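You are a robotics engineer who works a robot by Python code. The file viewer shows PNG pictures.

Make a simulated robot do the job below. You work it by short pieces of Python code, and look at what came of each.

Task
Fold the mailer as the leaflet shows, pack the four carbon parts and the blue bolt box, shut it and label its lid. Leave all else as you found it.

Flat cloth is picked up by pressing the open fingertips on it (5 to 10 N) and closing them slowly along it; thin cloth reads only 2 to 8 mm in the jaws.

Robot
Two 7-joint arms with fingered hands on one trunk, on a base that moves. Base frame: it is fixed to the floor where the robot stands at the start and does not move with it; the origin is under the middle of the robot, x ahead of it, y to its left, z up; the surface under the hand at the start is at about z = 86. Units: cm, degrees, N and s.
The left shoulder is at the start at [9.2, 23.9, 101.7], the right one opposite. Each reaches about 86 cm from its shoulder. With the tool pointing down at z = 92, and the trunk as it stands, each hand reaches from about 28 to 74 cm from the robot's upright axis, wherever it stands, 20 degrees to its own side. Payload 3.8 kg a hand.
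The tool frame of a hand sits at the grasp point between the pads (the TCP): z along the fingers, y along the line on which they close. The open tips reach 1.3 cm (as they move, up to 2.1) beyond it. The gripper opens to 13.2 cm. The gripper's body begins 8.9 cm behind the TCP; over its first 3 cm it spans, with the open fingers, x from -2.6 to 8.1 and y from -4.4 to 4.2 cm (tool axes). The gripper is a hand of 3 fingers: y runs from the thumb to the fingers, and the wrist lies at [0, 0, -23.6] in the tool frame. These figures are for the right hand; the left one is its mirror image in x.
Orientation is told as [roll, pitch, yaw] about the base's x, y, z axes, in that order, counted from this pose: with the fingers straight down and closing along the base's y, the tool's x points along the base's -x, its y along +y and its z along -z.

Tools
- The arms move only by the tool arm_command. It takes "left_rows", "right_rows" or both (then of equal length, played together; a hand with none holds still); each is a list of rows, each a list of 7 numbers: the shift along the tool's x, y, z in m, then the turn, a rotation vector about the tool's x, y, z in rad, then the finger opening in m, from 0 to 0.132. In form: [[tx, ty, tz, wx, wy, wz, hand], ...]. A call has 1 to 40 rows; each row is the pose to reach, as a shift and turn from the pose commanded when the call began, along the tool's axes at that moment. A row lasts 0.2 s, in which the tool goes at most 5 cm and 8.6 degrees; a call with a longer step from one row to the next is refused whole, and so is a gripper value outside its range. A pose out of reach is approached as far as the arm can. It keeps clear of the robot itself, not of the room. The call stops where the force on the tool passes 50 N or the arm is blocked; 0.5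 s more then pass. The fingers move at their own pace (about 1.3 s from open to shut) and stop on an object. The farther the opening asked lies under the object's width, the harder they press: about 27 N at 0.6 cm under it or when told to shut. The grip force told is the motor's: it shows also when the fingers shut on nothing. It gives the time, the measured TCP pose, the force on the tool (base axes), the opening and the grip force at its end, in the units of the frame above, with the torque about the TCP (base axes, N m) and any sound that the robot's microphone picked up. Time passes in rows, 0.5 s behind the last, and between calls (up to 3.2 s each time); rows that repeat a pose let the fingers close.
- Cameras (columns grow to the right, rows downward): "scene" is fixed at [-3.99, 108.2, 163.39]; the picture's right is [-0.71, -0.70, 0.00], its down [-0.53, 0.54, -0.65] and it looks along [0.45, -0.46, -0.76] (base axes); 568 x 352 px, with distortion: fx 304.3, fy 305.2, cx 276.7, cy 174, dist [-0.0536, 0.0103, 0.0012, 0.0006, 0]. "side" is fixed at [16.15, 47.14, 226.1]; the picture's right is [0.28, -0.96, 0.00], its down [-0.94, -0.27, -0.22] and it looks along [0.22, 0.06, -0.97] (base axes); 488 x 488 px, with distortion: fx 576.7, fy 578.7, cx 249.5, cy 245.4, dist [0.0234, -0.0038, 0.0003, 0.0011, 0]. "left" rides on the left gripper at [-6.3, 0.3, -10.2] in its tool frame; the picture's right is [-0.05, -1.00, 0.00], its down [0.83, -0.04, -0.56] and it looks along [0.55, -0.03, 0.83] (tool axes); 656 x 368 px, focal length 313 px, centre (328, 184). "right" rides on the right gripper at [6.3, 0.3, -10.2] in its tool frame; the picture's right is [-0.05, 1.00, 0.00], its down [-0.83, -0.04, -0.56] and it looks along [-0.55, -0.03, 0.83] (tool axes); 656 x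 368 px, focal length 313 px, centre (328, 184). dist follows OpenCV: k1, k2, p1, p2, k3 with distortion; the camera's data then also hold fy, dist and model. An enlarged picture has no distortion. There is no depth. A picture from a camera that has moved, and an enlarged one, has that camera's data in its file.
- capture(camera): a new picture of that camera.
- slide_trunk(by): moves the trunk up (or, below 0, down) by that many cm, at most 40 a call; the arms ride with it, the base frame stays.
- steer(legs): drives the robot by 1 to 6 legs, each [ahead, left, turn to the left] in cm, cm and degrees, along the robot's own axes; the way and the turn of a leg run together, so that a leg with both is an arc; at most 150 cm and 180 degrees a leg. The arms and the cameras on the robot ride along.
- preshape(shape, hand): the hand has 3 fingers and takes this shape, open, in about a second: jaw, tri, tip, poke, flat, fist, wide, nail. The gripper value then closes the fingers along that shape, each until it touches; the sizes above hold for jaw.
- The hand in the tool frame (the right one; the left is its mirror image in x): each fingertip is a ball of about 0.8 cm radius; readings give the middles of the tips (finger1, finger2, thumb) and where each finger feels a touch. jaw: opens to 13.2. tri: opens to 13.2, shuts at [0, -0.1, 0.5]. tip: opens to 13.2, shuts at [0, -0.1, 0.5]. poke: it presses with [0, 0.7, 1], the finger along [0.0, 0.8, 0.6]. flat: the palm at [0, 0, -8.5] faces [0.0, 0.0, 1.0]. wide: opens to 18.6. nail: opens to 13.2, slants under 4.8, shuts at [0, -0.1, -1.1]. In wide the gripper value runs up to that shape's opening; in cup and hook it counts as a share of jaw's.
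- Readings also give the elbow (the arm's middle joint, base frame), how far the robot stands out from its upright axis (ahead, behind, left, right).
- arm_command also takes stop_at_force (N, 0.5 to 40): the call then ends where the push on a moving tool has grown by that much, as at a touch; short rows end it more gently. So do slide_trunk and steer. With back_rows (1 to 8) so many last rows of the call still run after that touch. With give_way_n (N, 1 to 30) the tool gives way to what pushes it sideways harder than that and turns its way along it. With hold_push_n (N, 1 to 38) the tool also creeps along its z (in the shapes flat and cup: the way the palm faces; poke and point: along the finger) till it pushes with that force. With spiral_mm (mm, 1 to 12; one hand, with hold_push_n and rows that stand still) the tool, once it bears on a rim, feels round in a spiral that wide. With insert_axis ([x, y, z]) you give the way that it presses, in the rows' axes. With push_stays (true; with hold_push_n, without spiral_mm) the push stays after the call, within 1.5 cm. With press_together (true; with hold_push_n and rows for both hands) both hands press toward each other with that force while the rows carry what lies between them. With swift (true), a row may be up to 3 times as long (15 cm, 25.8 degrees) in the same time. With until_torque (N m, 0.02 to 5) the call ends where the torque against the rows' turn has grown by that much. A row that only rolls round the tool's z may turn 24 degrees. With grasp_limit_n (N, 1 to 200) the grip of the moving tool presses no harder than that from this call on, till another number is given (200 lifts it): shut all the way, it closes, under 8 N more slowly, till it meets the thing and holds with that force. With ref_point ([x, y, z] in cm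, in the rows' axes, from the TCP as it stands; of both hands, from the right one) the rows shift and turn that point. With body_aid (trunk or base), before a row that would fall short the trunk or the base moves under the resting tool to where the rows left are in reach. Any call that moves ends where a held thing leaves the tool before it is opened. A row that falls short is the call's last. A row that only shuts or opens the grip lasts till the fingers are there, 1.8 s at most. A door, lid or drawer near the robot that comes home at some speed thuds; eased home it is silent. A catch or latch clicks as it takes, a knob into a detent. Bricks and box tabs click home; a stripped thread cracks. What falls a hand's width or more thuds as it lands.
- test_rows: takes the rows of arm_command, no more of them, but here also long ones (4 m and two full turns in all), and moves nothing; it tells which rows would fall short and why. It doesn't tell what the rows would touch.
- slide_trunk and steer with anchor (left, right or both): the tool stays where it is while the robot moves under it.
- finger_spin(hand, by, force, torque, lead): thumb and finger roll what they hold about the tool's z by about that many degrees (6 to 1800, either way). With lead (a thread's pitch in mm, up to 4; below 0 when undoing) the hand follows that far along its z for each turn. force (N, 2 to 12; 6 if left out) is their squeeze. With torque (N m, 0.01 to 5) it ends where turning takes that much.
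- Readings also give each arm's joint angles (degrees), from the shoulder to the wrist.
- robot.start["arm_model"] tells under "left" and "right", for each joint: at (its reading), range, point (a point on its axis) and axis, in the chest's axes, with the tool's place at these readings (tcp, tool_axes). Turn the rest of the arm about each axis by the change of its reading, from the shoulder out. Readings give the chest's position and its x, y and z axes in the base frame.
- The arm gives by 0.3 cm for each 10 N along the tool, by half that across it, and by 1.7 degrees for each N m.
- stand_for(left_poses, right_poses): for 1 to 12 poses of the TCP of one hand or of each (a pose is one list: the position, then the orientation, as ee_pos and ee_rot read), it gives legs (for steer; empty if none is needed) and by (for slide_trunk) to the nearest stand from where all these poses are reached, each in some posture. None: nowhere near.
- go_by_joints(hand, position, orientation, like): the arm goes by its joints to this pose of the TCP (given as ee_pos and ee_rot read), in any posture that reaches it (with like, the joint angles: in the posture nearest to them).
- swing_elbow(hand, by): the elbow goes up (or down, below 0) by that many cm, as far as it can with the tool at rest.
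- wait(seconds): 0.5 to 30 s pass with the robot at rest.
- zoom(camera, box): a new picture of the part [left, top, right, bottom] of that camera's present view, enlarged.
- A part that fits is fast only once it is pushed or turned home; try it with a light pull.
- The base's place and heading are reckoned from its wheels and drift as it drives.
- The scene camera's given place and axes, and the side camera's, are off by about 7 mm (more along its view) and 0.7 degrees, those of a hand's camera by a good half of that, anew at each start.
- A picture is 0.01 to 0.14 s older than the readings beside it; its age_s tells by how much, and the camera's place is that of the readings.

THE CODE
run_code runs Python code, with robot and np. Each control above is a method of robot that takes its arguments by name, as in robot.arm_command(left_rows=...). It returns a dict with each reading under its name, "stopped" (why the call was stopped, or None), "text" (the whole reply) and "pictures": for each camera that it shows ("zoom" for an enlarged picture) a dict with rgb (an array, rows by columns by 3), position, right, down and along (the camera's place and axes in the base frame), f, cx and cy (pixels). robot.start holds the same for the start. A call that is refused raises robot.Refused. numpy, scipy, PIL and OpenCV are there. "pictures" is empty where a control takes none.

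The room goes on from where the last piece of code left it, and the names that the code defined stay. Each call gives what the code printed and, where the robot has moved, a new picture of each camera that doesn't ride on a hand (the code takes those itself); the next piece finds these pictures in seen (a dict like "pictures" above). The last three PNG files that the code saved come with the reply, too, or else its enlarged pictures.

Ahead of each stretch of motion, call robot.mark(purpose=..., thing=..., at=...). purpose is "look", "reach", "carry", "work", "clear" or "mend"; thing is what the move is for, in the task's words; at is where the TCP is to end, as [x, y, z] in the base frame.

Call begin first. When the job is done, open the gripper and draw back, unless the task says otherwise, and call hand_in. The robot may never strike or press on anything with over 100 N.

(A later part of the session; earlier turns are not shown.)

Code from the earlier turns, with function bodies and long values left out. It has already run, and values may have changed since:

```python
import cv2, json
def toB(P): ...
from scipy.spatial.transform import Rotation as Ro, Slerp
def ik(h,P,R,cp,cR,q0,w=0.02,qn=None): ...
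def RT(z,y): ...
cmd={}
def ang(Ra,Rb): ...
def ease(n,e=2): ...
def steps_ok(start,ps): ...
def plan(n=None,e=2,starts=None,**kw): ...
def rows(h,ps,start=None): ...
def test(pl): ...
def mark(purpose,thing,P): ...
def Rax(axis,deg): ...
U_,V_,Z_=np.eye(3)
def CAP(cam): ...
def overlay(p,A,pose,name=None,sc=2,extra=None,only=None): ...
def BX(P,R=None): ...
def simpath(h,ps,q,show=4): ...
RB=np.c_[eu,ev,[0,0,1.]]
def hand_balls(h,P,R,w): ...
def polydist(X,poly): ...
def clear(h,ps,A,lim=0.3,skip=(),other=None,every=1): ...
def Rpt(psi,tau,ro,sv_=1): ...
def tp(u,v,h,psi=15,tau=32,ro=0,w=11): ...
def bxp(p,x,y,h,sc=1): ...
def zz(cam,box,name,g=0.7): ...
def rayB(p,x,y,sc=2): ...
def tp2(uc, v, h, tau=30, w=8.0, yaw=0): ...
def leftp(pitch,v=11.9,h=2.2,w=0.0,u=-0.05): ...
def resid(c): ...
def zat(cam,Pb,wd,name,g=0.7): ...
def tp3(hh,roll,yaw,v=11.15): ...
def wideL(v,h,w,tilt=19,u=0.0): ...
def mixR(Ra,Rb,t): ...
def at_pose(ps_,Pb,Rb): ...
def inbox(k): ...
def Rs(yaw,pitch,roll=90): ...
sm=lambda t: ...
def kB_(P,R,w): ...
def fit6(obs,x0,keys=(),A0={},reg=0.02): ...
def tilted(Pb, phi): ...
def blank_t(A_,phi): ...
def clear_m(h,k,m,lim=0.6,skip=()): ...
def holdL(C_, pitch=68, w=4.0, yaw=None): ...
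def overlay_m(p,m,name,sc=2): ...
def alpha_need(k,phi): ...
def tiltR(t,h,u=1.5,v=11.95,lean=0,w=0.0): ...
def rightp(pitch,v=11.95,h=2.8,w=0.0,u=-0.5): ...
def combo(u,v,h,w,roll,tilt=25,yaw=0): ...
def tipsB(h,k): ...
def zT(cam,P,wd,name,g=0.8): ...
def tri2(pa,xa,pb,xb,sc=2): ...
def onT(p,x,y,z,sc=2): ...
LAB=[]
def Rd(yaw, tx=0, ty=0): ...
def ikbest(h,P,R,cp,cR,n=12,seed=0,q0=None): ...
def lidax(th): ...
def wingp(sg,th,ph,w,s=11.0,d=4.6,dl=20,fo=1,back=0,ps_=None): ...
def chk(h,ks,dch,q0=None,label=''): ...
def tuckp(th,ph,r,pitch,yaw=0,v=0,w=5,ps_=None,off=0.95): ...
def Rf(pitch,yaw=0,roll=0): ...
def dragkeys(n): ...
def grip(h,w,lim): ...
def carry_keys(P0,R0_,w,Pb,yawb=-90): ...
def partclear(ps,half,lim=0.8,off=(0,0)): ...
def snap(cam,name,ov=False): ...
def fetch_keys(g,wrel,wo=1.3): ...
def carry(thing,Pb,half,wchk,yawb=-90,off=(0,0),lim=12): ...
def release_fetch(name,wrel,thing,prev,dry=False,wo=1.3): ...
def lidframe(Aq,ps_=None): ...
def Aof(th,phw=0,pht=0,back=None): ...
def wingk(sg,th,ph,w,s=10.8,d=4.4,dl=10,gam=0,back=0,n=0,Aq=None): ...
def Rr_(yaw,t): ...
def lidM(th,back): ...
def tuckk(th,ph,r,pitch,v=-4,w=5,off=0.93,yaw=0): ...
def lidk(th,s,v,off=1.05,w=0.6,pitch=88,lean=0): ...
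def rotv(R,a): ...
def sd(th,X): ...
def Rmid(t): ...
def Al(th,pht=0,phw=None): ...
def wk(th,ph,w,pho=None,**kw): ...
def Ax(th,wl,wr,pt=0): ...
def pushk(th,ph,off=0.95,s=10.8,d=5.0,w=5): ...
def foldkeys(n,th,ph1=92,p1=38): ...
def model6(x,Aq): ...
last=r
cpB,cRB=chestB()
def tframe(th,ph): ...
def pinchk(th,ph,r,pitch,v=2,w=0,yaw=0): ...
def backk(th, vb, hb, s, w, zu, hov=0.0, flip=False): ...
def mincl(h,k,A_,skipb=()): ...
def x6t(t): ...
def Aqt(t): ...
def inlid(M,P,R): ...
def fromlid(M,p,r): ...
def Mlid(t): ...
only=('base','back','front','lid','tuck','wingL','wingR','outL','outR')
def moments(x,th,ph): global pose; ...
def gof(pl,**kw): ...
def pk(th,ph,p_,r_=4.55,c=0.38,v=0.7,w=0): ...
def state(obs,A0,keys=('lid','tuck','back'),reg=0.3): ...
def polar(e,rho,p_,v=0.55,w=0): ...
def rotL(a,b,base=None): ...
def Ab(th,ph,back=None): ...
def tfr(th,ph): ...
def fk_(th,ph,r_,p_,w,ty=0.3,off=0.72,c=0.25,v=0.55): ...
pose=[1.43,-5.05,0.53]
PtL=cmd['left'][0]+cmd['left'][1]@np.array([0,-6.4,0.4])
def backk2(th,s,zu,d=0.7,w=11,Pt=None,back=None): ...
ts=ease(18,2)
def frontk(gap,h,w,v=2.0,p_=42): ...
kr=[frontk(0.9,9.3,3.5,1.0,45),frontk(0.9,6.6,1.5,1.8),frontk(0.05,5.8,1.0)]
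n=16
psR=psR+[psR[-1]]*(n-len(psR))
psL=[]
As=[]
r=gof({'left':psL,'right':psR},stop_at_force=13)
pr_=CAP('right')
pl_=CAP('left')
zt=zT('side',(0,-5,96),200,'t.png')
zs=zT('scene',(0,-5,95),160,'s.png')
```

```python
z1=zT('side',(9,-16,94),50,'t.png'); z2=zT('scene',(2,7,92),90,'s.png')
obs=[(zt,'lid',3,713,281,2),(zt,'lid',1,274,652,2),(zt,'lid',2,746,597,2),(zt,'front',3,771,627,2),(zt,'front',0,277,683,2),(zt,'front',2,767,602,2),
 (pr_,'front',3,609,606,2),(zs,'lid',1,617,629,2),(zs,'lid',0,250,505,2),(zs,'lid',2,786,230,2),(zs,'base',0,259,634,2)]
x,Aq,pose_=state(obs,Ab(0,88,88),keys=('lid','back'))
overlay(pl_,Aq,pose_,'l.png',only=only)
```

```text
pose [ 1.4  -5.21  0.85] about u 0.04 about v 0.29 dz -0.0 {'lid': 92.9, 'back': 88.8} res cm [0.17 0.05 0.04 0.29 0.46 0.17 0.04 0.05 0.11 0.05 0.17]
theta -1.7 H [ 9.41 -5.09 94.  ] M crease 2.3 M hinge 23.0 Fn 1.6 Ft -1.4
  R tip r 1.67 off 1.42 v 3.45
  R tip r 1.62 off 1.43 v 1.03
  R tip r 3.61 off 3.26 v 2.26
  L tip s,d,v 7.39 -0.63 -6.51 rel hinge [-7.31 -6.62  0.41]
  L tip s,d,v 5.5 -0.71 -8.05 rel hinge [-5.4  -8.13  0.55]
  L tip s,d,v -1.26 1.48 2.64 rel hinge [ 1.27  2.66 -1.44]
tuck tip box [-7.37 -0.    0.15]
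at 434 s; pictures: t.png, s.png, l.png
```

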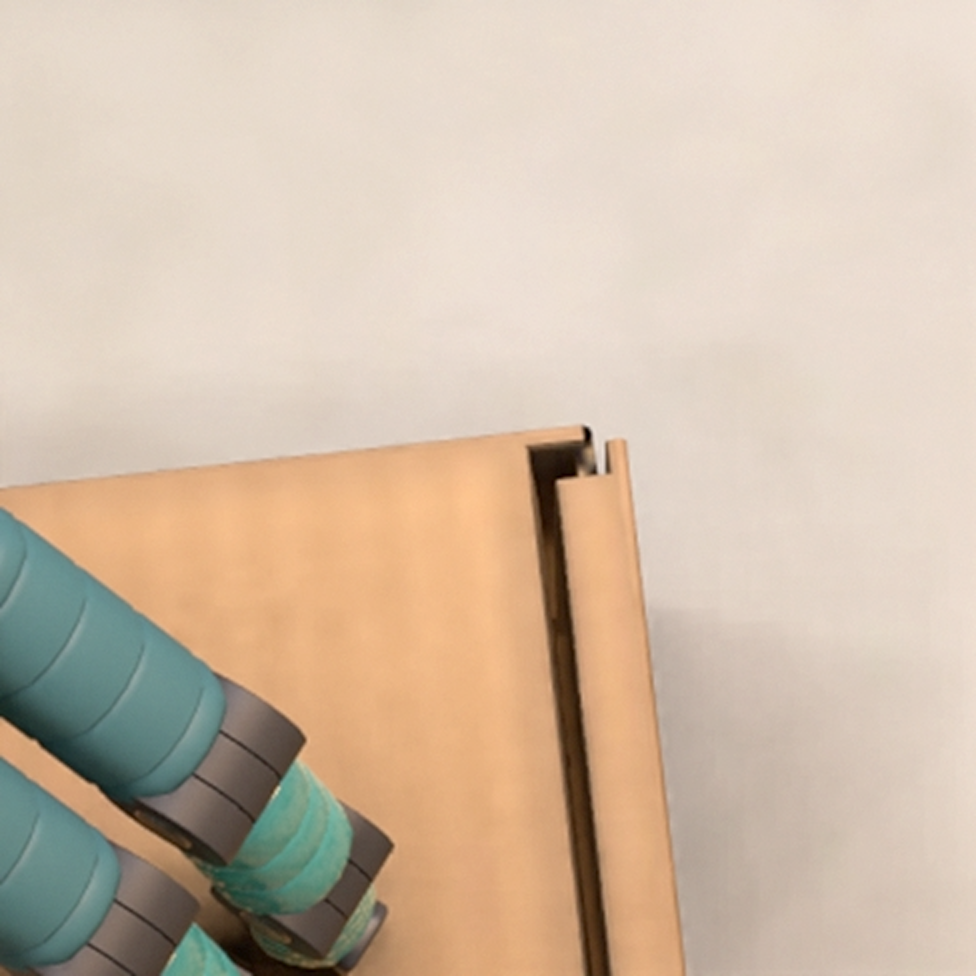

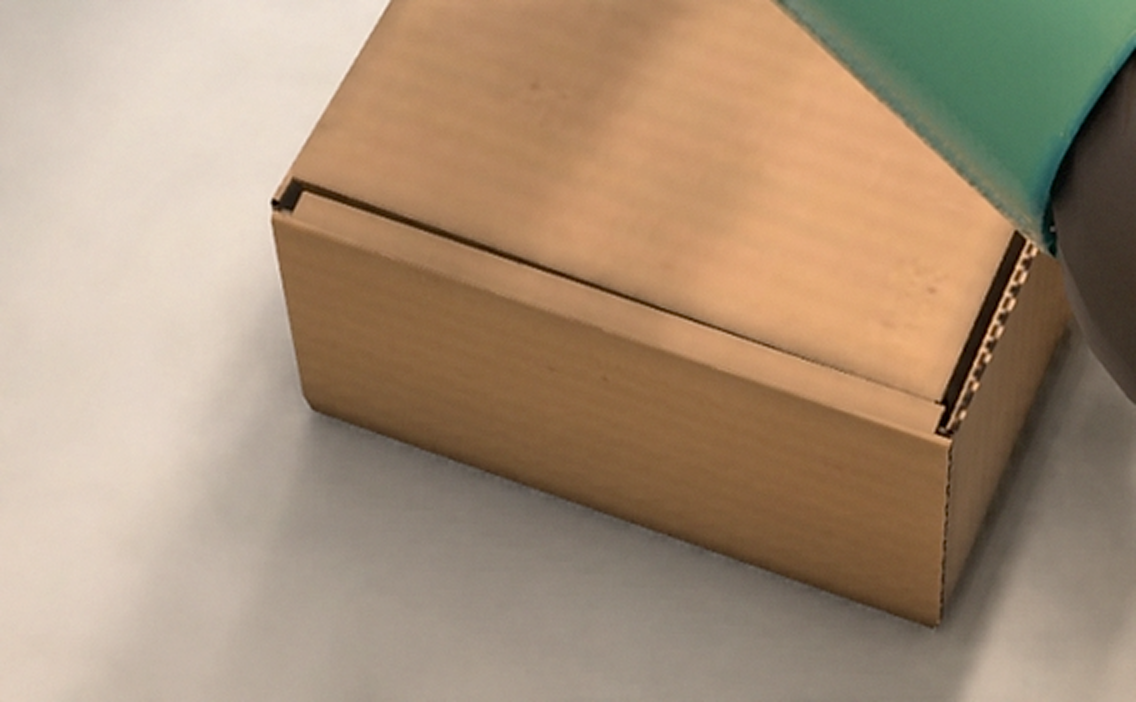

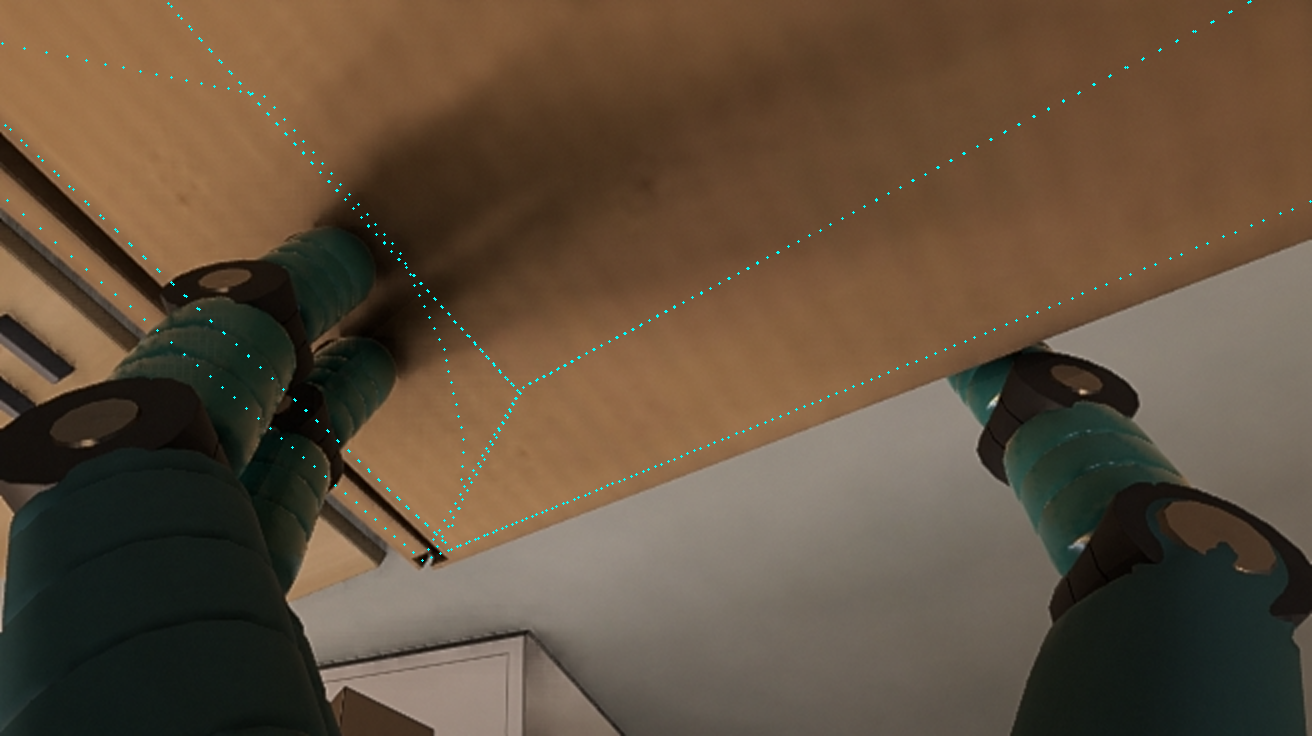

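```python
pose=[1.4,-5.2,0.8]; BACK=88.6
kL=[cmd['left'][0]+np.array([0.5,0,3.5]),cmd['left'][1],11]
kR=[cmd['right'][0]+np.array([-3.0,-1.0,2.5]),cmd['right'][1],2.0]
pl=plan(left=[kL],right=[kR],n=7)
mark('clear','lid of the mailer',kL[0])
r=gof(pl)
pr_=CAP('right'); overlay(pr_,Ab(0,90),pose,'r.png',only=('lid','front'))
z2=zT('scene',(2,7,92),90,'s.png'); zt=zT('side',(0,-5,96),200,'t.png')
```

```text
t 435.9 stopped: None
left B [ 7.42 -7.34 97.37] rot [8.9, 1.0, 165.3] F [1.1, -1.0, 0.7] T [-0.04, -0.02, -0.01] w 10.89 gf 0.1 ('q', [123.7, 22.4, -80.7, 34.4, 109.6, -93.9, -87.0])
right B [-11.79  -4.31  93.76] rot [48.3, -0.1, -66.8] F [-0.3, 0.8, 0.1] T [0.0, -0.02, -0.01] w 1.96 gf 0.0 ('q', [145.7, 29.6, -107.9, 132.9, 59.8, -81.0, 139.8])
  > left joints allow a turn about the tool's z of: [80.0, -260.0]
  > right joints allow a turn about the tool's z of: [60.0, -320.0]
at 436 s; pictures: scene, side, r.png, s.png, t.png
```

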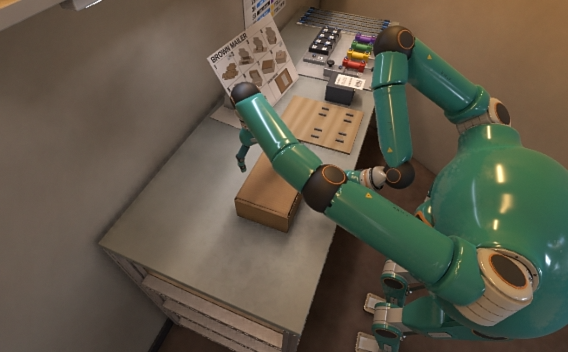

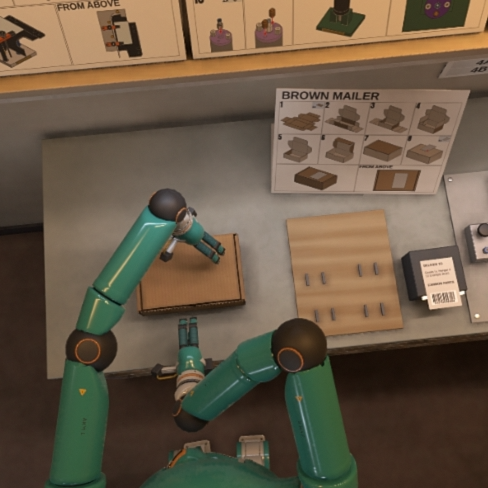

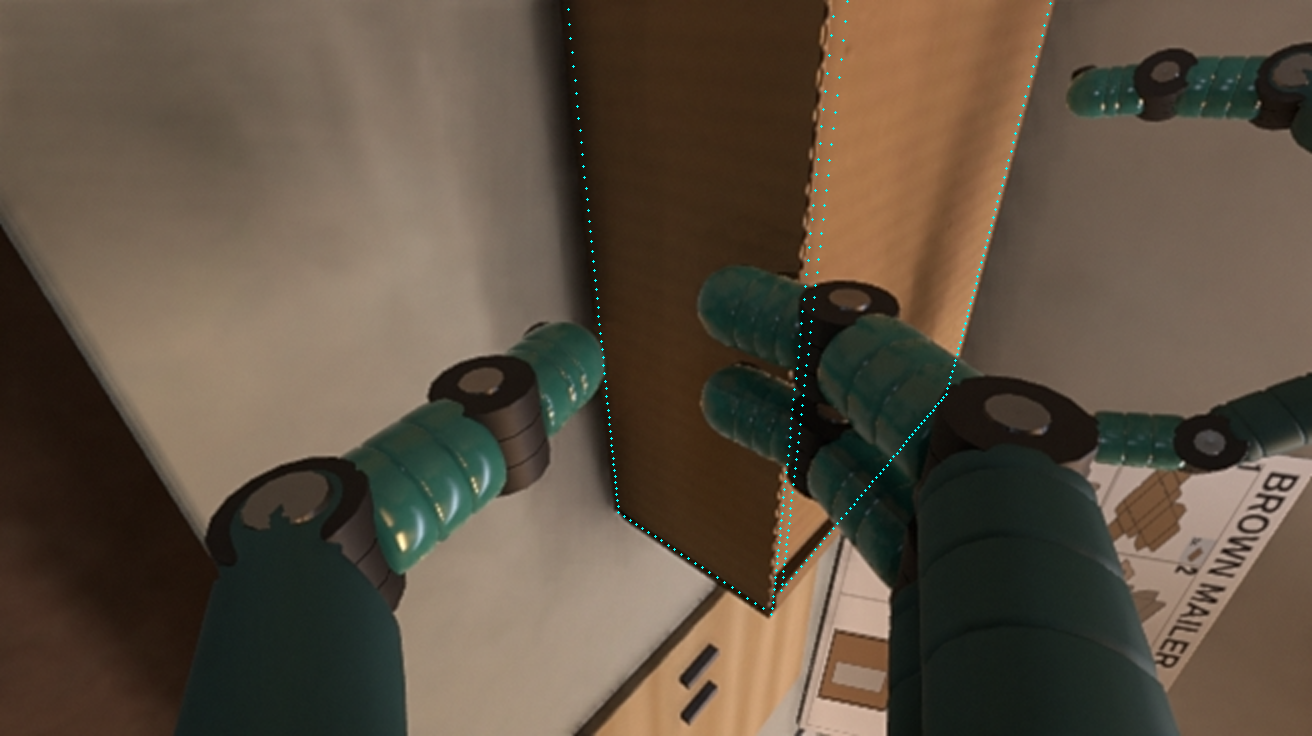

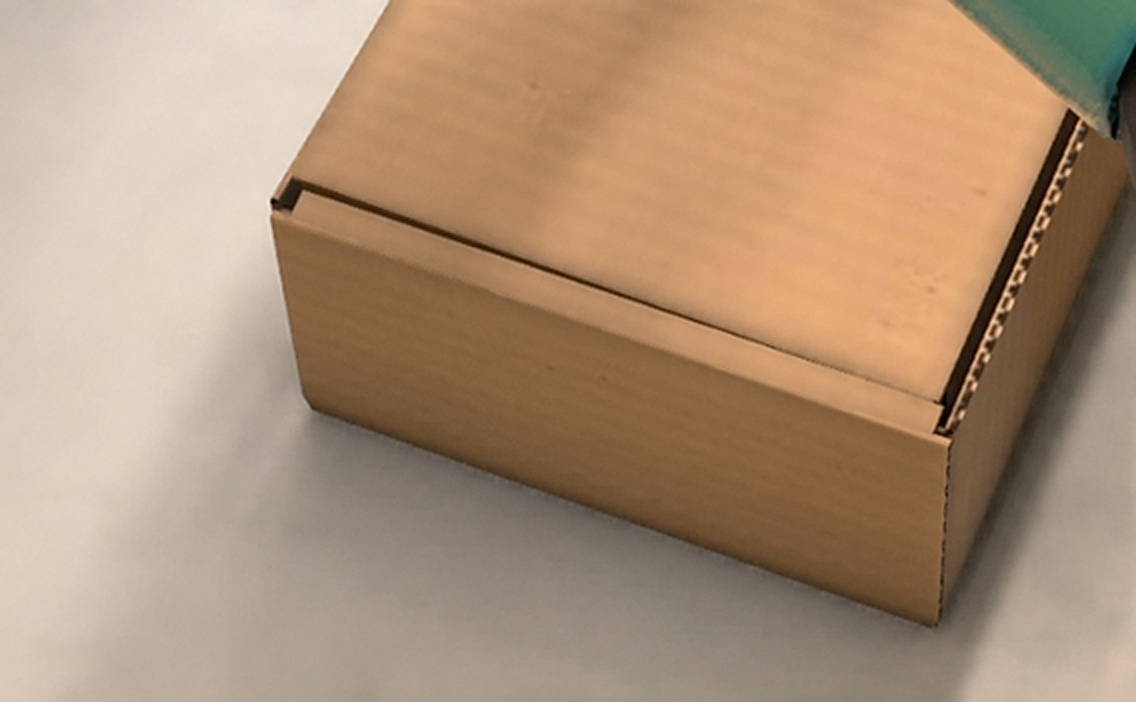

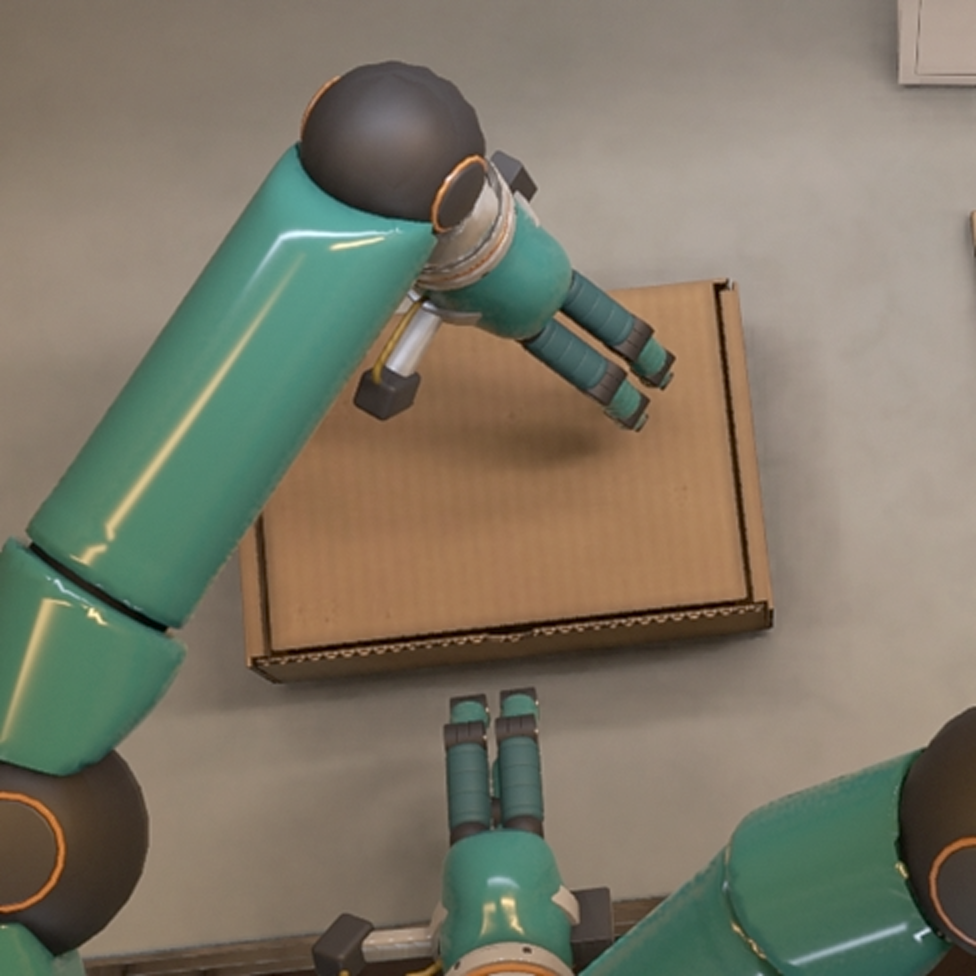

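```python
za=zz('side',(365,135,445,200),'t.png',0.9)
zb=zT('side',(-7,-63,93.6),82,'u.png',0.9)
zc=zT('scene',(-7,-63,92),70,'s.png',0.9)
print(LAB)
```

```text
[array([ -1.49, -59.19,  93.57]), array([ -1.29, -66.71,  93.6 ]), array([-12.62, -66.99,  93.58]), array([-12.83, -59.46,  93.6 ]), array([-10.43, -58.26,  93.45]), array([-10.17, -68.08,  93.58]), array([  1.13, -57.12,  93.36]), array([ -9.3 , -68.87,  93.39])]
at 436 s; pictures: t.png, u.png, s.png
```

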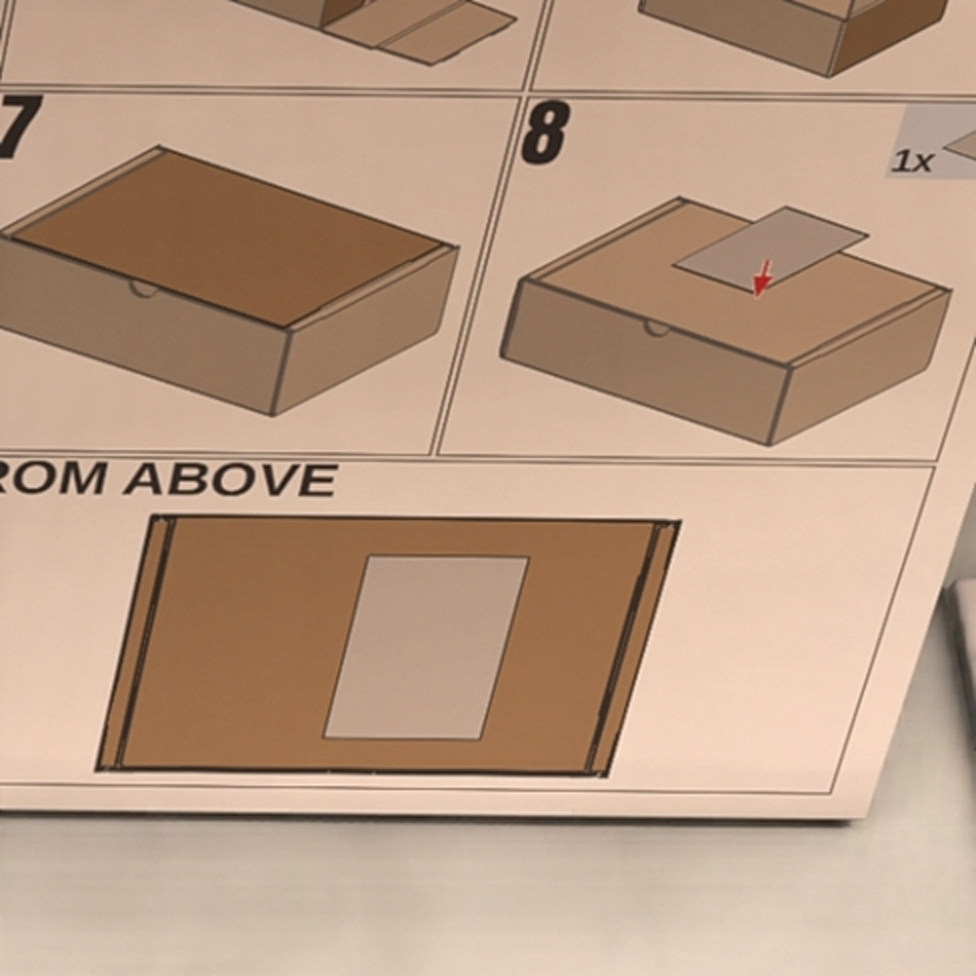

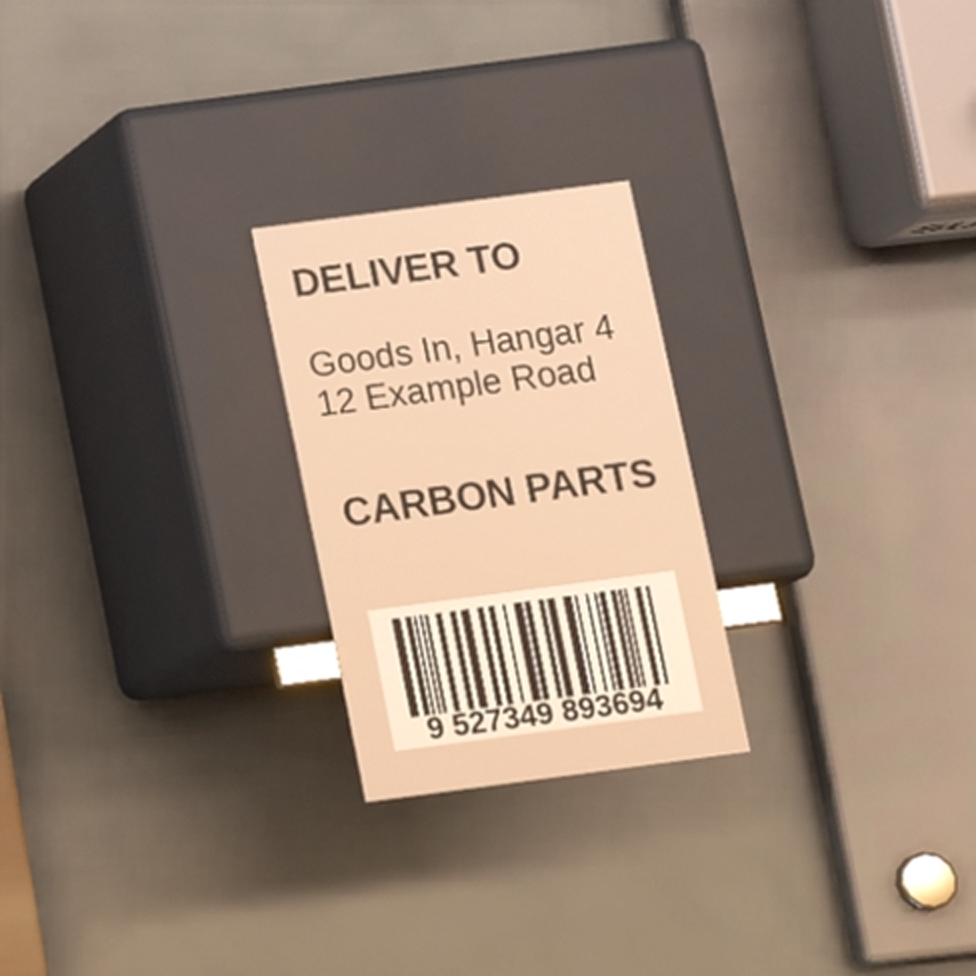

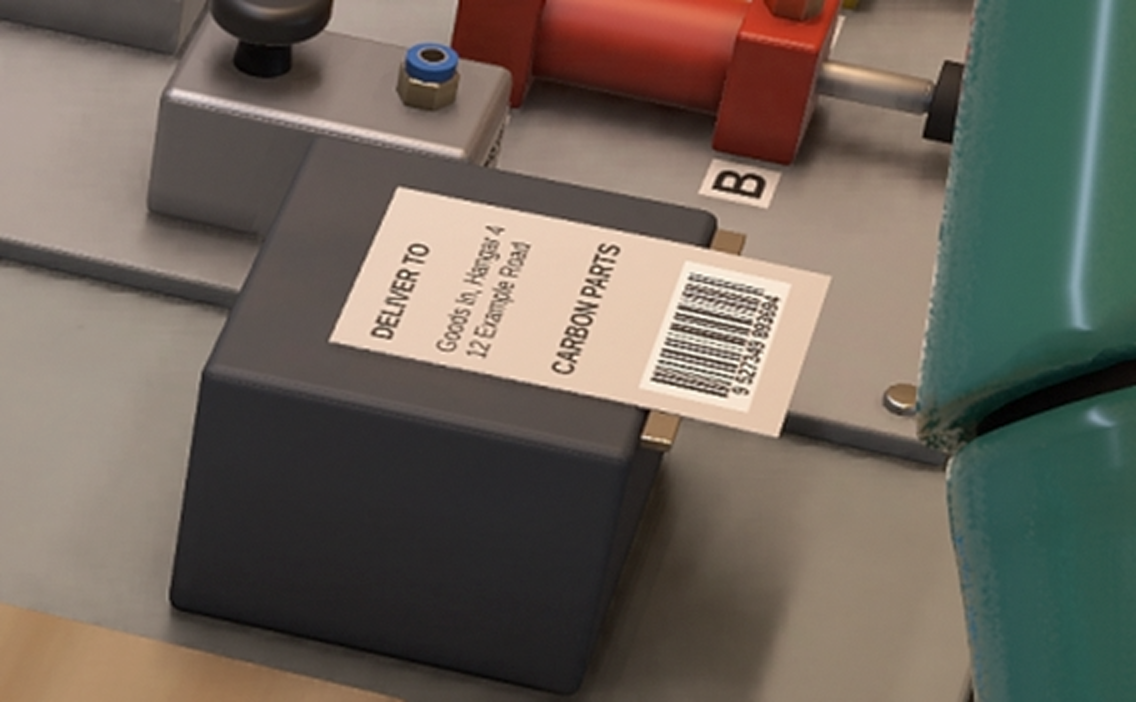

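```python
Hm=cv2.getPerspectiveTransform(np.float32([(151,515),(682,521),(607,777),(96,771)]),np.float32([(8,12.4),(8,-12.4),(-8,-12.4),(-8,12.4)]))
lp=cv2.perspectiveTransform(np.float32([[(369,555),(530,557),(481,740),(324,738)]]),Hm)[0]; print(lp.round(2),lp.mean(0))
def Rh(p_,yaw=0):
    pp=np.radians(p_); return Rax(Z_,yaw)@RT((np.cos(pp),0,-np.sin(pp)),(np.sin(pp),0,np.cos(pp)))
near=(LAB[2]+LAB[3])/2; eL=((LAB[0]+LAB[1])/2-near); print(np.linalg.norm(eL)); eL/=np.linalg.norm(eL); yawL=np.degrees(np.arctan2(eL[1],eL[0])); print(near,yawL)
def labk(back,w,p_=4,dz=0):
    R=Rh(p_,yawL); return [near+eL*(1.0-back)+dz*Z_-R@np.array([0,-0.05,0.45]),R,w]
ks=[[np.array([-9.5,-13,100.]),Rh(48,0),3],[np.array([-4,-28,102.]),Rh(50,0),3],[np.array([-9,-46,101.]),Rh(35,0),3],[np.array([-16,-60,96.5]),Rh(12,1),3],labk(4.5,3)]
plR=plan(right=ks,step=4.0)
q=simpath('right',plR['right']+[labk(0,3)],np.array(last['right_joint angles']),show=2)
test(plR)
def pink(u,v,h,w=2,tilt=14):
    t=np.radians(tilt); R=Rax(Z_,pose[2])@RT((np.sin(t),0,-np.cos(t)),(-np.cos(t),0,-np.sin(t)))
    return [BX((u,v,h))-R@np.array([0,w/2+0.8,0.5]),R,w]
q=np.array(last['left_joint angles'])
for k in (pink(4.6,6,14),pink(4.6,-1.9,8.8),pink(-4.6,-4,8.8)):
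    q,e=ik('left',k[0],k[1],cpB,cRB,q); print(k[0].round(1),q.round(0),round(e,2))
```

```text
[[ 5.74  1.78]
 [ 5.73 -5.78]
 [-5.71 -5.82]
 [-5.7   1.76]] [ 0.01 -2.02]
11.338336518202304
[-12.72 -63.22  93.59] 1.389788182515167
0 [-11.6  -5.1  94.9] [134.  35. -96. 134.  58. -92. 131.] 0.0 elbow [-17. -29. 124.]
2 [-10.3 -10.3  98.9] [132.  51. -89. 138.  64. -90. 118.] 0.0 elbow [-19. -38. 125.]
4 [ -7.8 -17.2 100.9] [126.  68. -82. 139.  67. -87. 102.] 0.0 elbow [-23. -47. 123.]
6 [ -4.5 -24.6 101.9] [116.  82. -73. 136.  68. -81.  84.] 0.0 elbow [-28. -53. 120.]
8 [ -4.4 -32.1 101.9] [ 93.  96. -52. 137.  67. -75.  72.] 0.0 elbow [-35. -58. 118.]
10 [ -6.7 -39.8 101.5] [  3.  98.  34. 137.  63. -64.  61.] 0.0 elbow [-45. -61. 114.]
12 [ -9.5 -47.1 100.9] [-16.  78.  51. 138.  59. -58.  42.] 0.0 elbow [-54. -62. 107.]
14 [-13.3 -54.1  99.1] [-15.  52.  54. 135.  65. -49.  11.] 0.0 elbow [-62. -56.  96.]
16 [-16.1 -60.5  96.2] [ -7.  32.  58. 124.  84. -48. -28.] 0.0 elbow [-63. -49.  87.]
18 [-16.7 -63.3  93.7] [ -0.  24.  61. 115.  94. -51. -48.] 0.0 elbow [-60. -45.  83.]
19 [-12.2 -63.2  93.7] [  4.  28.  56. 112.  89. -48. -45.] 0.0 elbow [-57. -47.  83.]
19 rows: right hand would fall short: row 16, 17, 18, 19 (row 16: joint 2 at its end (1 is at the shoulder); short by 3.6 cm and 5.0 degrees; another posture of the arm reaches the last pose; with body_aid the robot looks for a place from which the rows are in reach)
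right fingertips at the last pose, as now bent (base frame): [[42.1, 8.0, 95.3], [43.0, 5.8, 95.4], [42.2, 6.8, 91.7]]
[  7.5   0.9 101.2] [ 126.   45.  -82.   74.   95.  -86. -122.] 0.0
[ 7.7 -7.  96. ] [ 124.   32.  -83.   66.   91.  -83. -118.] 0.0
[-1.5 -9.2 96. ] [127.  36. -84.  88.  93. -83. -99.] 0.0
at 436 s; pictures: scene, side
```

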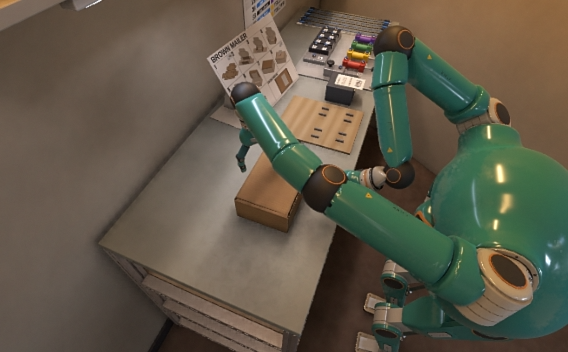

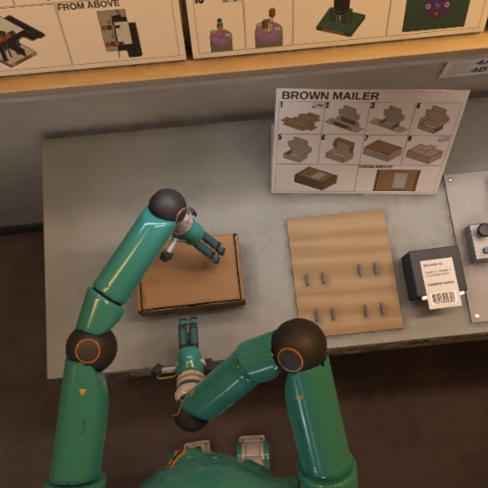

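```python
def tr(ks,lab):
    pl=plan(right=ks,step=4.0); r=robot.test_rows(right_rows=rows('right',pl['right'])); print(lab,len(pl['right']),r['text'].split('\n')[0][:200]); return pl
A_=lambda *a: np.array(a,float)
for yw in (0,15,30):
    for pm in (15,30):
        tr([[A_(-8,-13,100),Rh(45,yw/2),3],[A_(2,-28,101),Rh(pm,yw),3],[A_(-4,-46,100),Rh(pm*0.7,yw),3],[A_(-16,-60,96.5),Rh(8,yw/3),3],labk(4.5,3),labk(0,3)],'mid yaw %d p %d'%(yw,pm))
for gy in (-15,-30):
  for gp in (4,15,25):
    R=Rh(gp,gy); kf=[near+eL-R@A_(0,0,0.45),R,3]
    tr([[A_(-9.5,-13,100),Rh(48,0),3],[A_(-4,-28,102),Rh(50,0),3],[A_(-9,-46,101),Rh(40,gy/2),3],[kf[0]-5*R[:,2],R,3],kf],'grasp yaw %d p %d'%(gy,gp))
for gp in (15,25,35):
    tr([[A_(-9.5,-13,100),Rh(48,0),3],[A_(-4,-28,102),Rh(50,0),3],[A_(-9,-46,101),Rh(40,0),3],labk(4.5,3,gp,1),labk(0,3,gp)],'grasp yaw 0 p %d'%gp)
```

```text
mid yaw 0 p 15 22 right hand would fall short: row 19, 20, 21, 22 (row 19: joint 2, 7 at its end (1 is at the shoulder); short by 3.8 cm and 2.0 degrees; another posture of the arm reaches the last pose; with body_aid 
mid yaw 0 p 30 22 right hand would fall short: row 19, 20, 21, 22 (row 19: joint 2, 7 at its end (1 is at the shoulder); short by 3.7 cm and 3.0 degrees; another posture of the arm reaches the last pose; with body_aid 
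mid yaw 15 p 15 22 right hand would fall short: row 16 (row 16: joint 2 at its end (1 is at the shoulder); short by 3.0 cm and 1.0 degrees; another posture of the arm reaches the last pose; with body_aid the robot looks
mid yaw 15 p 30 22 every row is in reach
mid yaw 30 p 15 22 every row is in reach
mid yaw 30 p 30 22 every row is in reach
grasp yaw -15 p 4 20 every row is in reach
grasp yaw -15 p 15 20 every row is in reach
grasp yaw -15 p 25 20 every row is in reach
grasp yaw -30 p 4 21 right hand would fall short: row 14, 15, 16, 17, 18, 19, 20, 21 (row 14: joint 4 at its end (1 is at the shoulder); short by 2.8 cm and 6.0 degrees; another posture of the arm reaches the last pose; w
grasp yaw -30 p 15 20 right hand would fall short: row 14, 15, 16, 17, 18 (row 14: joint 1, 4 at its end (1 is at the shoulder); short by 1.8 cm and 3.0 degrees; another posture of the arm reaches the last pose; with body_
grasp yaw -30 p 25 19 right hand would fall short: row 14, 15, 16 (row 14: joint 1, 4 at its end (1 is at the shoulder); short by 2.4 cm and 3.0 degrees; another posture of the arm reaches the last pose; with body_aid the 
grasp yaw 0 p 15 21 every row is in reach
grasp yaw 0 p 25 21 every row is in reach
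grasp yaw 0 p 35 21 every row is in reach
at 436 s; pictures: scene, side
```

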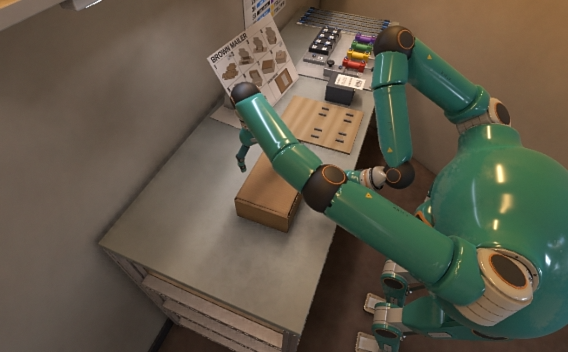

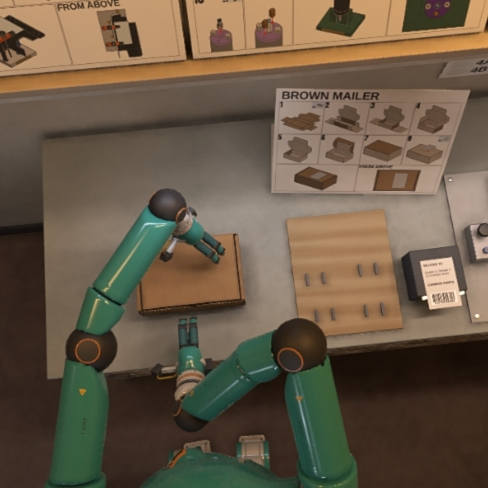

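```python
def placek(hh,p_,w=0,du=0):
    R=Rh(p_,pose[2]); return [BX((-4.6+du,-2.02,hh))-R@np.array([0,-0.05,0.45]),R,w]
for yw,pm,um in ((20,30,0),(30,30,-2),(25,30,-4),(30,20,-2)):
    out=[[A_(-10.5,-13,99),Rh(42,yw*0.5),3],[A_(um,-28,101),Rh(pm,yw),3],[A_(um-6,-46,100),Rh(pm*0.7,yw*0.9),3],[A_(-16,-60,96.5),Rh(8,yw/3),3],labk(4.5,3)]
    back=[labk(0,3),labk(2,0,4,5),[A_(-6,-46,103),Rh(15,yw*0.9),0],[A_(0,-28,104),Rh(20,yw),0],[A_(-2,-14,103),Rh(18,yw*0.4),0],placek(14,15),placek(10.5,15)]
    p1=plan(right=out,step=4.0); p2=plan(right=back,step=5,starts={'right':out[-1]})
    ps=p1['right']+p2['right']; idx=sorted(set(np.linspace(0,len(ps)-1,40).round().astype(int)))
    r=robot.test_rows(right_rows=rows('right',[ps[i] for i in idx])); print(yw,pm,um,len(p1['right']),len(ps),r['text'].split('\n')[0][:250])
    r=robot.test_rows(right_rows=rows('right',p1['right']+[labk(0,3)])); print('   ',r['text'].split('\n')[0][:150])
print(r.keys())
```

```text
20 30 0 20 43 right hand would fall short: row 4, 5, 6, 7, 8, 9, 10, 11, 12, 13, 14, 15, 16, 17, 18, 19, 20, 21, 22, 23, 24, 25, 26, 27, 28, 29, 30, 31, 32, 33, 34, 35 (row 4: joint 1, 4 at its end (1 is at the shoulder); short by 3.3 cm and 3.0 degrees; another p
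    right hand would fall short: row 4, 5, 6, 7, 8, 9, 10, 11, 12, 13, 14, 15, 16, 17, 18, 19, 20, 21 (row 4: joint 1, 4 at its end (1 is at the shoulder)
30 30 -2 20 43 right hand would fall short: row 3, 4, 5, 6, 7, 8, 9, 10, 11, 12, 13, 14, 15, 16, 17, 18, 19, 20, 21, 22, 23, 24, 25, 26, 27, 28, 29, 30, 31, 32, 33, 34, 35 (row 3: joint 1, 4 at its end (1 is at the shoulder); short by 0.5 cm and 1.0 degrees; anothe
    right hand would fall short: row 3, 4, 5, 6, 7, 8, 9, 10, 11, 12, 13, 14, 15, 16, 17, 18, 19, 20, 21 (row 3: joint 1, 4 at its end (1 is at the should
25 30 -4 19 42 right hand would fall short: row 4, 5, 6, 7, 8, 9, 10, 11, 12, 13, 14, 15, 16, 17, 18, 19, 20, 21, 22, 23, 24, 25, 26, 27, 28, 29, 30, 31, 32, 33, 34 (row 4: joint 4, 6 at its end (1 is at the shoulder); short by 3.7 cm and 4.0 degrees; another postu
    right hand would fall short: row 4, 5, 6, 7, 8, 9, 10, 11, 12, 13, 14, 15, 16, 17, 18, 19, 20 (row 4: joint 4, 6 at its end (1 is at the shoulder); sh
30 20 -2 20 43 right hand would fall short: row 3, 4, 5, 6, 7, 8, 9, 10, 11, 12, 13, 14, 15, 16, 17, 18, 19, 20, 21, 22, 23, 24, 25, 26, 27, 28, 29, 30, 31, 32, 33, 34, 35 (row 3: joint 1, 4 at its end (1 is at the shoulder); short by 0.5 cm and 1.0 degrees; anothe
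    right hand would fall short: row 3, 4, 5, 6, 7, 8, 9, 10, 11, 12, 13, 14, 15, 16, 17, 18, 19, 20, 21 (row 3: joint 1, 4 at its end (1 is at the should
dict_keys(['stopped', 'text', 'right hand would fall short', 'right fingertips at the last pose, as now bent (base frame)', 'pictures'])
at 436 s; pictures: scene, side
```

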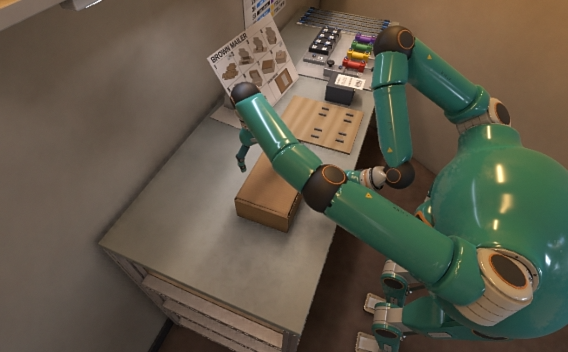

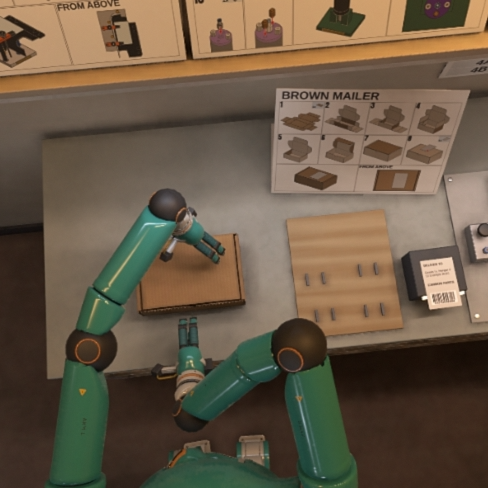

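```python
SH=A_(-47.6,-29.3,110.4)
def wd(ps): return min(np.linalg.norm(P-23.6*R[:,2]-SH) for P,R,w in ps)
good=[]
for yw,pm,um,y1 in ((25,32,2,4),(30,32,2,6),(30,35,0,4),(35,35,1,6),(25,25,3,4)):
    out=[[A_(-7.5,-13,100),Rh(46,y1),3],[A_(um,-28,101),Rh(pm,yw*0.8),3],[A_(um-7,-46,100),Rh(pm*0.65,yw),3],[A_(-16,-60,96.5),Rh(8,yw/3),3],labk(4.5,3)]
    back=[labk(0,3),labk(1,0,4,5),[A_(-4,-46,103),Rh(18,yw*0.8),0],[A_(3,-28,104),Rh(22,yw*0.7),0],[A_(0,-14,103),Rh(20,yw*0.2),0],placek(14,15),placek(10.5,15)]
    p1=plan(right=out,step=4.0); p2=plan(right=back,step=5,starts={'right':out[-1]})
    ps=p1['right']+p2['right']; idx=sorted(set(np.linspace(0,len(ps)-1,40).round().astype(int)))
    r=robot.test_rows(right_rows=rows('right',[ps[i] for i in idx])); print(yw,pm,um,len(p1['right']),len(ps),round(wd(p1['right']),1),round(wd(p2['right']),1),r['text'].split('\n')[0][:200])
    r=robot.test_rows(right_rows=rows('right',p1['right']+[labk(0,3)])); print('   ',r['text'].split('\n')[0][:150])
    good.append(p1)
```

```text
25 32 2 20 43 28.1 28.3 every row is in reach
    every row is in reach
30 32 2 21 44 27.9 28.2 every row is in reach
    every row is in reach
30 35 0 20 43 27.9 28.2 every row is in reach
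    every row is in reach
35 35 1 21 43 27.9 28.1 right hand would fall short: row 16, 17, 18, 19, 20, 21, 22, 23, 24, 25, 34, 35, 36, 37, 38, 39, 40 (row 16: joint 2, 5 at its end (1 is at the shoulder); short by 3.8 cm and 6.0 degrees; another post
    right hand would fall short: row 17, 18, 19, 20, 21, 22 (row 17: joint 2, 5 at its end (1 is at the shoulder); short by 3.8 cm and 6.0 degrees; anothe
25 25 3 21 44 27.7 28.3 every row is in reach
    every row is in reach
at 436 s; pictures: scene, side
```

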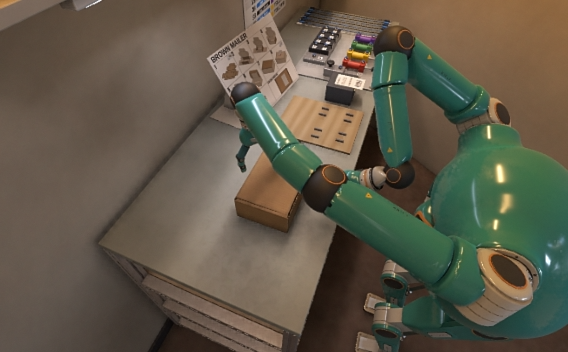

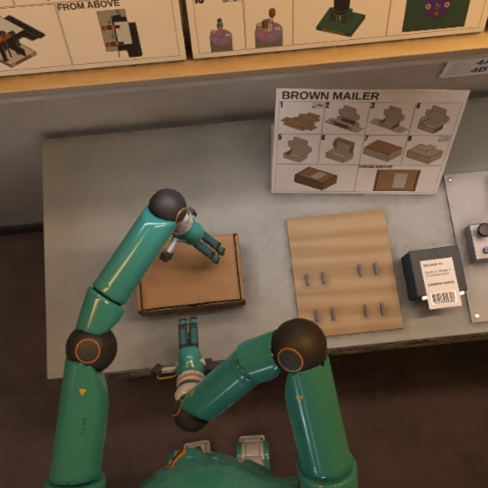

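```python
yw,pm,um,y1=25,32,2,4
out=[[A_(-7.5,-13,100),Rh(46,y1),3],[A_(um,-28,101),Rh(pm,yw*0.8),3],[A_(um-7,-46,100),Rh(pm*0.65,yw),3],[A_(-16.8,-59.5,97),Rh(8,yw/3),3],labk(5.0,3)]
p1=plan(right=out,step=4.0); n=len(p1['right'])
kw_=pink(4.6,6,15)
pL=plan(left=[kw_],n=12)['left']; pl={'left':pL+[pL[-1]]*(n-len(pL)),'right':p1['right']}
Ac=Ab(-1.5,90); clear('right',pl['right'],Ac,lim=1.5,other=pl['left']); clear('left',pl['left'],Ac,lim=1.0)
lab=np.array(LAB[:4]); top=np.array([[1.1,-57.1,93.4],[1.1,-68.9,93.4],[-10.4,-68.9,93.4],[-10.4,-57.1,93.4]])
print('min gap label/dispenser',min(min((polydist(np.array([b[1] for b in hand_balls('right',*k)]),pg)-np.array([b[2] for b in hand_balls('right',*k)])).min() for pg in (lab,top)) for k in pl['right']))
r=test(pl)
if 'every row' in r['text']:
    mark('reach','label',labk(0,3)[0])
    r=gof(pl)
    print(toB(np.array(r['right_elbow'])))
    pr_=CAP('right'); overlay(pr_,None,pose,'r.png',extra={'lab':lab})
```

```text
min gap label/dispenser 2.9494778043536716
20 rows: every row is in reach
left fingertips at the last pose, as now bent (base frame): [[33.8, 73.7, 100.2], [34.7, 71.5, 100.2], [45.6, 77.6, 103.2]]
right fingertips at the last pose, as now bent (base frame): [[41.6, 7.8, 95.3], [42.6, 5.6, 95.4], [41.8, 6.6, 91.7]]
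t 441.3 stopped: None
left B [  7.35   0.78 102.21] rot [-13.4, 0.1, 113.5] F [0.4, -0.5, 0.4] T [0.0, 0.01, -0.02] w 2.16 gf 0.1 ('q', [128.3, 44.5, -83.8, 72.7, 97.6, -86.6, -122.2])
right B [-16.96 -63.46  93.76] rot [86.2, 0.1, -66.3] F [0.6, -0.5, -0.4] T [-0.02, 0.0, -0.02] w 2.98 gf 0.0 ('q', [82.9, 128.2, -127.6, 114.2, 85.6, 61.4, 5.9])
  > left joints allow a turn about the tool's z of: [50.0, -300.0]
  > right joints allow a turn about the tool's z of: [160.0, -190.0]
[-52.7  -58.8  121.81]
at 441 s; pictures: scene, side, r.png
```

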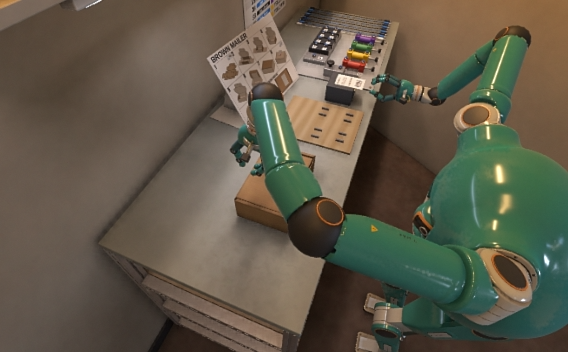

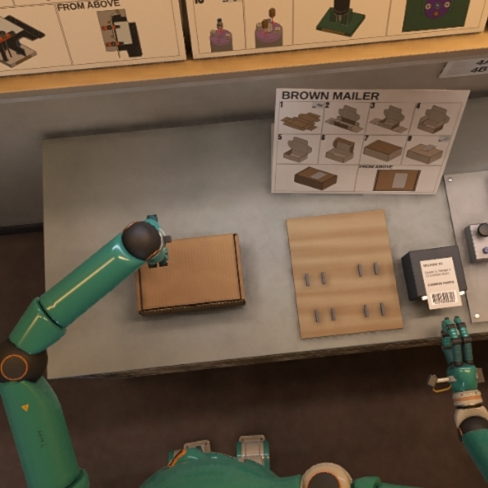

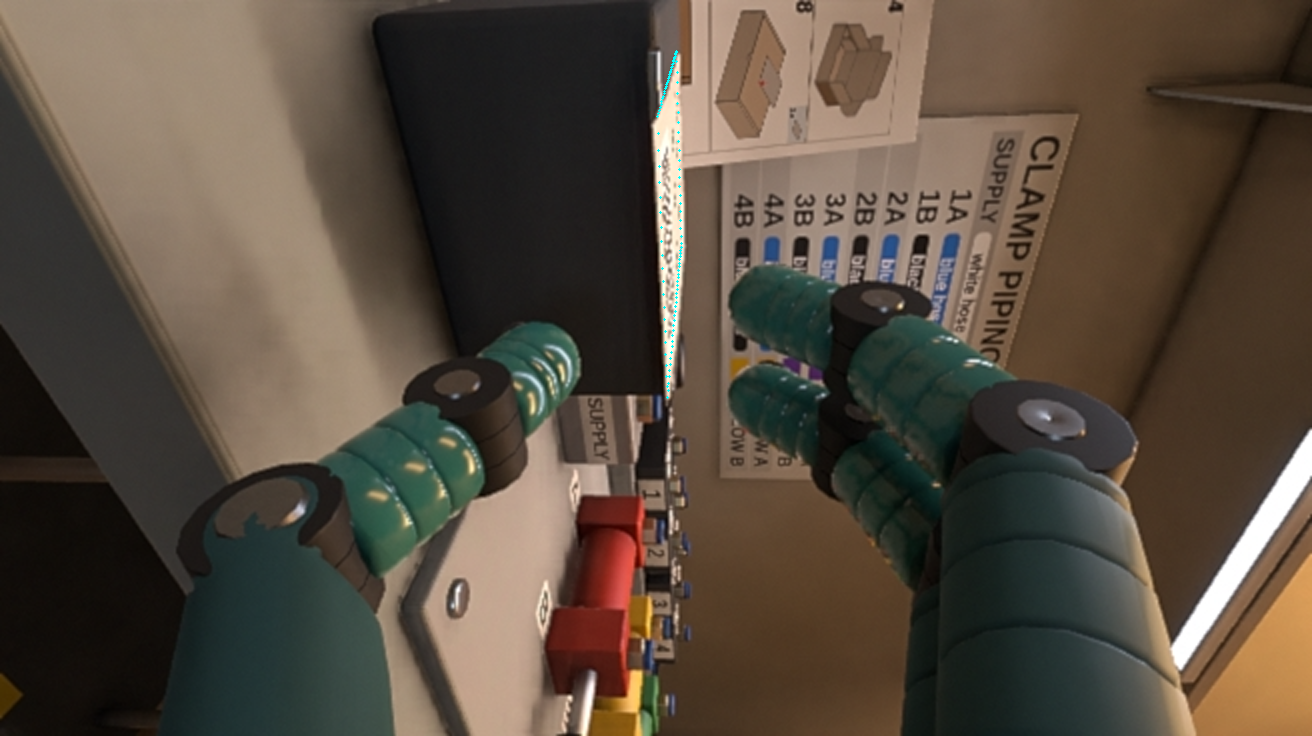

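```python
zr=zz('right',(290,10,380,210),'r.png',1.0); overlay(zr,None,pose,'r2.png',extra={'lab':lab})
print(zr['rgb'].shape)
```

```text
(368, 656, 3)
at 441 s; pictures: r.png, r2.png
```

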